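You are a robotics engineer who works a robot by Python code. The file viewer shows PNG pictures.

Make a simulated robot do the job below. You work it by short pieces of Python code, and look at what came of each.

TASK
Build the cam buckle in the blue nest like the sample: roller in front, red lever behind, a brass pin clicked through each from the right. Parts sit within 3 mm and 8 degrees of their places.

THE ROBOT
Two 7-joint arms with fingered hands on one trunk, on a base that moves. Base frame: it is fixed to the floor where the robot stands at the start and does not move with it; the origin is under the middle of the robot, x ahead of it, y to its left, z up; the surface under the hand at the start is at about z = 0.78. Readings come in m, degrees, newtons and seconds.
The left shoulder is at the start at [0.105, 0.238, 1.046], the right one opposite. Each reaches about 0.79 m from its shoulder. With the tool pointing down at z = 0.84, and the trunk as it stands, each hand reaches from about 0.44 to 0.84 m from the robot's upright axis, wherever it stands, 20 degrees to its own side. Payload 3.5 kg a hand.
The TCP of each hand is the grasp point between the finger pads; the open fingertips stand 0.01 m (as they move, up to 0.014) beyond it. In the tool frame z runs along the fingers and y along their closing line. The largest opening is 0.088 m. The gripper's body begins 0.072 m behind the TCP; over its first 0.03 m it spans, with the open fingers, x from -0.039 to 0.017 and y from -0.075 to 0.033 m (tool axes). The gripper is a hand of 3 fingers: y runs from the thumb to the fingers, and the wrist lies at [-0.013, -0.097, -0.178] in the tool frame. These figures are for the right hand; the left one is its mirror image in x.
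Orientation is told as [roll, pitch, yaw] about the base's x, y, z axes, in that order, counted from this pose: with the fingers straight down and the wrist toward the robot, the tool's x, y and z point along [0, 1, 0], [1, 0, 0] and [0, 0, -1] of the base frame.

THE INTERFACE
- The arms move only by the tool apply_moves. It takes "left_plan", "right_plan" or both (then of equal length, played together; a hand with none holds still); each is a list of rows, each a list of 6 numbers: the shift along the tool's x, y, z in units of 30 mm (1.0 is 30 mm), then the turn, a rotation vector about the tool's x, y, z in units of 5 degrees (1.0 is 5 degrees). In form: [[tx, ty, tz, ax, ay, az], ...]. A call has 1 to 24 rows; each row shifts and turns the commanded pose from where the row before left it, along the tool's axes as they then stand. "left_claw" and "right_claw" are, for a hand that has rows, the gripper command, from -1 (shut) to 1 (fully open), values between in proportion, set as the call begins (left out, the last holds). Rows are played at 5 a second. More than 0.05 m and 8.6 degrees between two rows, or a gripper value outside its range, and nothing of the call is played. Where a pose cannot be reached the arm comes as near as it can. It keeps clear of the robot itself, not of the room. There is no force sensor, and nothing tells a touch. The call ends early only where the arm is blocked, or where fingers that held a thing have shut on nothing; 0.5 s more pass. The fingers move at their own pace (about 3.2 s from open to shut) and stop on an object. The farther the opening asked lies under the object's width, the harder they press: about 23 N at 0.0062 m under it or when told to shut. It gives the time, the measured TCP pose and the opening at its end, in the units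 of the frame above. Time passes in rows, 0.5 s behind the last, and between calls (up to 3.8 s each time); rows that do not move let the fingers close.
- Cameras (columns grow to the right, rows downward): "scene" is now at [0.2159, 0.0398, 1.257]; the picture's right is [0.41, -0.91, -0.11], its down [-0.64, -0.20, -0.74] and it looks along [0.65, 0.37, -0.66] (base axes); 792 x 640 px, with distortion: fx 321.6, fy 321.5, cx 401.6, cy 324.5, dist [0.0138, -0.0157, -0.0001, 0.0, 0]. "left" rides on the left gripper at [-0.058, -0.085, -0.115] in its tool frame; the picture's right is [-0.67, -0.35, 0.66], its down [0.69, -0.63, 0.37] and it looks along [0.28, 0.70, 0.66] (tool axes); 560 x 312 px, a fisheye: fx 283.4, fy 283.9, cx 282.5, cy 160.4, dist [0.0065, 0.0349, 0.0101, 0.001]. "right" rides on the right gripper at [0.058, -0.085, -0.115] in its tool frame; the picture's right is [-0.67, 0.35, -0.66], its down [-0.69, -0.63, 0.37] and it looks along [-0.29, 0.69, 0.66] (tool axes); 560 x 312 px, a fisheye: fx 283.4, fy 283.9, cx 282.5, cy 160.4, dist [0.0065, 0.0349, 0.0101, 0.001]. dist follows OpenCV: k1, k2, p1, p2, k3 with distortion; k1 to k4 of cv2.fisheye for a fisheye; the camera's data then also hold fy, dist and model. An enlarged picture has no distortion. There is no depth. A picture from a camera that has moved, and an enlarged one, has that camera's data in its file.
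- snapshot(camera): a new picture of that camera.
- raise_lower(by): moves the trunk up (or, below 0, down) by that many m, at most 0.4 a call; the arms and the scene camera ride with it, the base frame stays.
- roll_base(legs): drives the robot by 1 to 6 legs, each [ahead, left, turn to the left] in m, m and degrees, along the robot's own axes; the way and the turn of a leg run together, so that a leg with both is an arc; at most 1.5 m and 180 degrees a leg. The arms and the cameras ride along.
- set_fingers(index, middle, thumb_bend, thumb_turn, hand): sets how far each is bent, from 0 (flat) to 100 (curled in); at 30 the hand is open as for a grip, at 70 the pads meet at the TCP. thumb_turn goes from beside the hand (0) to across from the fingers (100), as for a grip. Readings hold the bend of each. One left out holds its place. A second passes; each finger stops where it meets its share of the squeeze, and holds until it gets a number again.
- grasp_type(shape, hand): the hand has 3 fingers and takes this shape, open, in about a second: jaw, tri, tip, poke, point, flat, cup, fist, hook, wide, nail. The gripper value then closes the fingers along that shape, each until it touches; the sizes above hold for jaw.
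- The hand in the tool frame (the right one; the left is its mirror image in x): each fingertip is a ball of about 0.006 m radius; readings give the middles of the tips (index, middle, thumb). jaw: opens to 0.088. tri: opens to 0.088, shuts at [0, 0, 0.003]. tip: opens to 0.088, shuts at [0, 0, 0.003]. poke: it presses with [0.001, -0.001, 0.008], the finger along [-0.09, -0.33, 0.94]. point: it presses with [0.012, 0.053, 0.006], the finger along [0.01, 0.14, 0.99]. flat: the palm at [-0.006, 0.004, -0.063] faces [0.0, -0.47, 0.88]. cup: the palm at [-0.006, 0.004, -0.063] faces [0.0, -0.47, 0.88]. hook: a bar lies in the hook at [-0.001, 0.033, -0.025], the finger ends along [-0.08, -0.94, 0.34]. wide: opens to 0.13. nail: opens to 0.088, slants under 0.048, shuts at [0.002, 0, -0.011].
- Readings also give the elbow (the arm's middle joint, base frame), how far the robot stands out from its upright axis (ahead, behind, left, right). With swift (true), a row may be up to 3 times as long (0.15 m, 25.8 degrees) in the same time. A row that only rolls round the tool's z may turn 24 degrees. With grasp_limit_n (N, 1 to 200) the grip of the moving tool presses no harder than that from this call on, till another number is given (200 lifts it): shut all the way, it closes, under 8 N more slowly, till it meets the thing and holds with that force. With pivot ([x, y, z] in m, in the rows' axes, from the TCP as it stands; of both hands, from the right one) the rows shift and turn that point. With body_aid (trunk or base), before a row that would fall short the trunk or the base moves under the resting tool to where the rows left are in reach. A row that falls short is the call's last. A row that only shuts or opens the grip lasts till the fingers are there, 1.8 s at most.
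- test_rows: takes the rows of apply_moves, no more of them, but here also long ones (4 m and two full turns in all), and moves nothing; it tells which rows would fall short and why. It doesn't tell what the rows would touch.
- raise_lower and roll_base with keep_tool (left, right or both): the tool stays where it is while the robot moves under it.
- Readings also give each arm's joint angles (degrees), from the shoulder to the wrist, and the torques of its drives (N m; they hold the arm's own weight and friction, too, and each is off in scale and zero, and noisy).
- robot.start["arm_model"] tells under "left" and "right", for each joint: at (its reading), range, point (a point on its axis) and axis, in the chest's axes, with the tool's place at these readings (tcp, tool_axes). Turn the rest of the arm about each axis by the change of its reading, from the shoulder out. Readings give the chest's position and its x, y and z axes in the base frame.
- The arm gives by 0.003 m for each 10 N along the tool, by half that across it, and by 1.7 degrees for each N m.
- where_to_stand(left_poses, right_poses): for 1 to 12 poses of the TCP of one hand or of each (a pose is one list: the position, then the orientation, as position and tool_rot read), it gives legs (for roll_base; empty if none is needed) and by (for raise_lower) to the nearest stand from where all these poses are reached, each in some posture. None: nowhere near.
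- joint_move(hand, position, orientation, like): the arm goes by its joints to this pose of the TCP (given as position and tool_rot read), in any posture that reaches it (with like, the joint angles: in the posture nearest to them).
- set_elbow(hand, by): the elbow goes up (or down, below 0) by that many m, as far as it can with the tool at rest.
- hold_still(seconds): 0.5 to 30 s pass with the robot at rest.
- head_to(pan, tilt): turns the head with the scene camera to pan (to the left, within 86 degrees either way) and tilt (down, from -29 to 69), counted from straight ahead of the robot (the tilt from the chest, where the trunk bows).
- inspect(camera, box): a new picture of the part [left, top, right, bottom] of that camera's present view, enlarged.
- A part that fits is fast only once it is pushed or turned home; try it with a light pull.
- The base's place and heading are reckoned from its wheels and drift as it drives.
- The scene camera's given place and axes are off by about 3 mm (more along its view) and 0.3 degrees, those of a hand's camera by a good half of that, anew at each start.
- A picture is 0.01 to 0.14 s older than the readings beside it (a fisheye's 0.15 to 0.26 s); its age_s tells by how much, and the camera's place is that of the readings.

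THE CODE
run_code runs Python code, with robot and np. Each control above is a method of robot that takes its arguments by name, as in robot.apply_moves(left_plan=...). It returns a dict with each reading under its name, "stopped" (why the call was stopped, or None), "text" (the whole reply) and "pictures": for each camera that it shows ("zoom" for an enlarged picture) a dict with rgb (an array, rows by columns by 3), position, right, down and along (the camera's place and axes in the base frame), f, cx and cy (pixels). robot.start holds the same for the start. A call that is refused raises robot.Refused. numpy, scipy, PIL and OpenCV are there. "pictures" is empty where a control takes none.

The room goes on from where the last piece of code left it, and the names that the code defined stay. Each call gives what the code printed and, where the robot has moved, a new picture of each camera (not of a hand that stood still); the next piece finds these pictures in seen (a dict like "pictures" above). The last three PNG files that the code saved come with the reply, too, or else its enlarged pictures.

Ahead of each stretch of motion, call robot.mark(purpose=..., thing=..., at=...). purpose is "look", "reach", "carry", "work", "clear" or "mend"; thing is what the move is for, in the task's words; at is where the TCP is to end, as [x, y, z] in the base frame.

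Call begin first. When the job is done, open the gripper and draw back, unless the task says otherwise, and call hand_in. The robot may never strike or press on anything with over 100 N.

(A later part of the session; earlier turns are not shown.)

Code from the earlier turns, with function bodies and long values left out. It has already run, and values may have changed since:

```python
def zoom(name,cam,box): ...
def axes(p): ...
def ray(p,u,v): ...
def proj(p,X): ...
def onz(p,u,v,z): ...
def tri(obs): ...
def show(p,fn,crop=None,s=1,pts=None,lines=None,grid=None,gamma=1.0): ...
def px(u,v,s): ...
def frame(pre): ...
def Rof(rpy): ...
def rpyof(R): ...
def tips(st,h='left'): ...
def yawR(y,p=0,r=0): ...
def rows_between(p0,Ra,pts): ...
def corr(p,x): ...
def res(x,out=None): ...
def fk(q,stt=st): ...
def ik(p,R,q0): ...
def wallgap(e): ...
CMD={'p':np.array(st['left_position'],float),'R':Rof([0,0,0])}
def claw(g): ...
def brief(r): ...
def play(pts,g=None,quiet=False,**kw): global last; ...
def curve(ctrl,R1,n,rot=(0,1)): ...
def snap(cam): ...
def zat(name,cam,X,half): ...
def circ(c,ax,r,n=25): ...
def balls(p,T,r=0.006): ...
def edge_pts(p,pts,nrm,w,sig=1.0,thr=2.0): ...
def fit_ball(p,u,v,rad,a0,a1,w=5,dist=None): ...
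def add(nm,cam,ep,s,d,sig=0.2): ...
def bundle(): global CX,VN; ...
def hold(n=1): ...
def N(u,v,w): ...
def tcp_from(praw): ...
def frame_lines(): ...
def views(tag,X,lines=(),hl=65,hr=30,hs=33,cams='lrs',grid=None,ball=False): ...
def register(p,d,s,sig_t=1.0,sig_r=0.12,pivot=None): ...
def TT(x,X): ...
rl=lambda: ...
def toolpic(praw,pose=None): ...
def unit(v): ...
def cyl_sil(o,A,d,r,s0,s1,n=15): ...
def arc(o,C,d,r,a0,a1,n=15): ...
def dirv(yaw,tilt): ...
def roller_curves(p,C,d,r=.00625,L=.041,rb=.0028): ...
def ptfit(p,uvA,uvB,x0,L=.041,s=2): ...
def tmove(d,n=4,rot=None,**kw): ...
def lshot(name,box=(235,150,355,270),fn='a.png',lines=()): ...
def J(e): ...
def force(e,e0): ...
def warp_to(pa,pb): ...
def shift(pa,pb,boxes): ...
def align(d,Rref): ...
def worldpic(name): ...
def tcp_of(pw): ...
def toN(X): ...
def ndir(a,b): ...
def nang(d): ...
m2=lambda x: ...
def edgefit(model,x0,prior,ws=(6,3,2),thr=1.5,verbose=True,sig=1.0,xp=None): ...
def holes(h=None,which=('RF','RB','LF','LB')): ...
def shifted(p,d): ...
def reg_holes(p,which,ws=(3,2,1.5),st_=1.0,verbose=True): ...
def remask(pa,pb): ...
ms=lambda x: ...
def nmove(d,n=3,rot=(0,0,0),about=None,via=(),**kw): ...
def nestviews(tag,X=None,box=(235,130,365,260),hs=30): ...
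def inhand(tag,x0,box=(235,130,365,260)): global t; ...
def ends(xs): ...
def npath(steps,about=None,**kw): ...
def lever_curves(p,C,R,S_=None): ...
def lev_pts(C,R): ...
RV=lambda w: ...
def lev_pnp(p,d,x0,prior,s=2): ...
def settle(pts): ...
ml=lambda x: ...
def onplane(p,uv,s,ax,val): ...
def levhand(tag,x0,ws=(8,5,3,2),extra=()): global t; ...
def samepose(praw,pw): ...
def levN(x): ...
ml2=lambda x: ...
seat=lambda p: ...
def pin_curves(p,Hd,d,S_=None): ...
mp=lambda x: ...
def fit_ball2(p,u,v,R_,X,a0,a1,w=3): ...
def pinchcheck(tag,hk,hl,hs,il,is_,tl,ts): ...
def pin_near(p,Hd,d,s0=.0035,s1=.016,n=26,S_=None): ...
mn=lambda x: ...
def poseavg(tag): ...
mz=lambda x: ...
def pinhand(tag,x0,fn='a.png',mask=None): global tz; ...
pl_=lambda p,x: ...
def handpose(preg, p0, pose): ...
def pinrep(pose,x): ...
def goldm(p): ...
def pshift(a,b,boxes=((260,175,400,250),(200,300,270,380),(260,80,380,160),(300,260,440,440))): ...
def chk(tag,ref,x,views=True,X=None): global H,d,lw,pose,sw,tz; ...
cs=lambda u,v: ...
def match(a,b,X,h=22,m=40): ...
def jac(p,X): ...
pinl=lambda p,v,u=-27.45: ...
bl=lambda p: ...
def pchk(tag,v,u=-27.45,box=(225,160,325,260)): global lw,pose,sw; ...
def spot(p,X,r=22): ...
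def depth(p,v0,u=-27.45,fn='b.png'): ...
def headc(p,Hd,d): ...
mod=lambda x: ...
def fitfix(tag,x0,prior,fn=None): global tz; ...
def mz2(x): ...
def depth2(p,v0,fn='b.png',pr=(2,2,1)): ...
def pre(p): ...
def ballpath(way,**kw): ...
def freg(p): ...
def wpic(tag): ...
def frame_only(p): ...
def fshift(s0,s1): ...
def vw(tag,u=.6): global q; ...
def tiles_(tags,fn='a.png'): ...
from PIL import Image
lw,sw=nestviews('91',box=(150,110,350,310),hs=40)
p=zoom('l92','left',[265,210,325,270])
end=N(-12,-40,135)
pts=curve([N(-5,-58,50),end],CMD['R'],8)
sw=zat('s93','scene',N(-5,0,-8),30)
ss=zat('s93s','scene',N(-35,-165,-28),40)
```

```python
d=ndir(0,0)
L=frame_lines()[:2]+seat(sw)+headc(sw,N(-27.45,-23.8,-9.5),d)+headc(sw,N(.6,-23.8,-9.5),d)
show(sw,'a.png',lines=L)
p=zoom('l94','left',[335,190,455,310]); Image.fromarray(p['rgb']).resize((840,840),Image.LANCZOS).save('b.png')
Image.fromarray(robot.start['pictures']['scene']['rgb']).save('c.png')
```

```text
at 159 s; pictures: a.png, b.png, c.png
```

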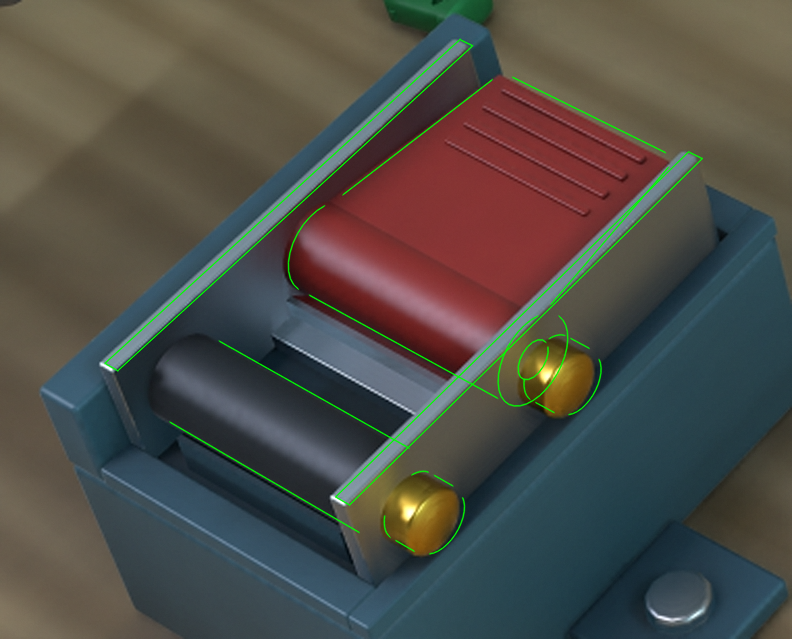

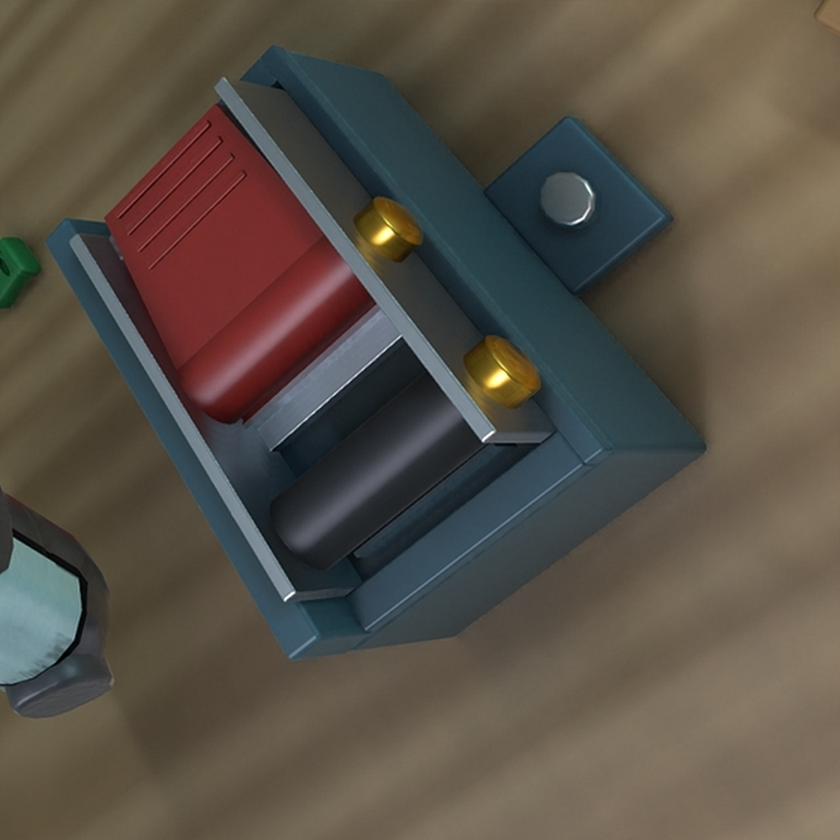

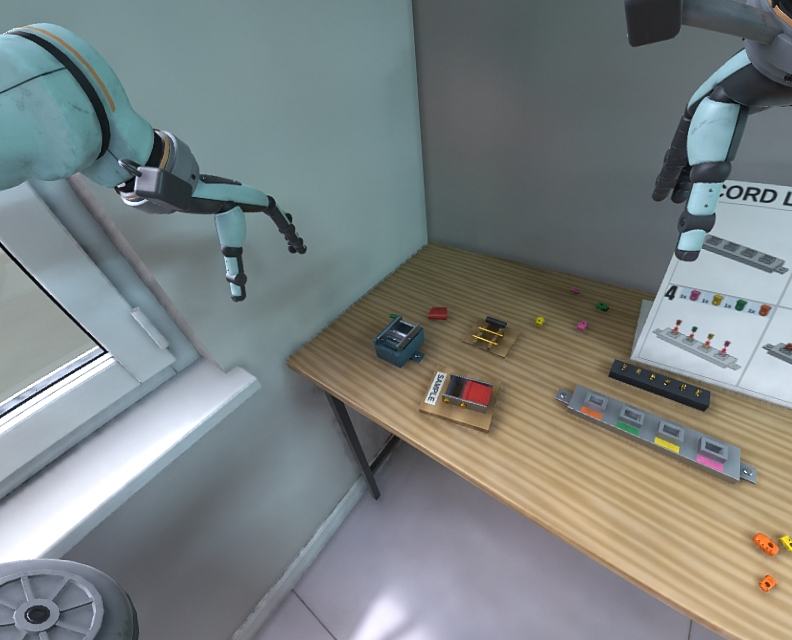

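Request:
hand_in()

```text
Handed in.
```

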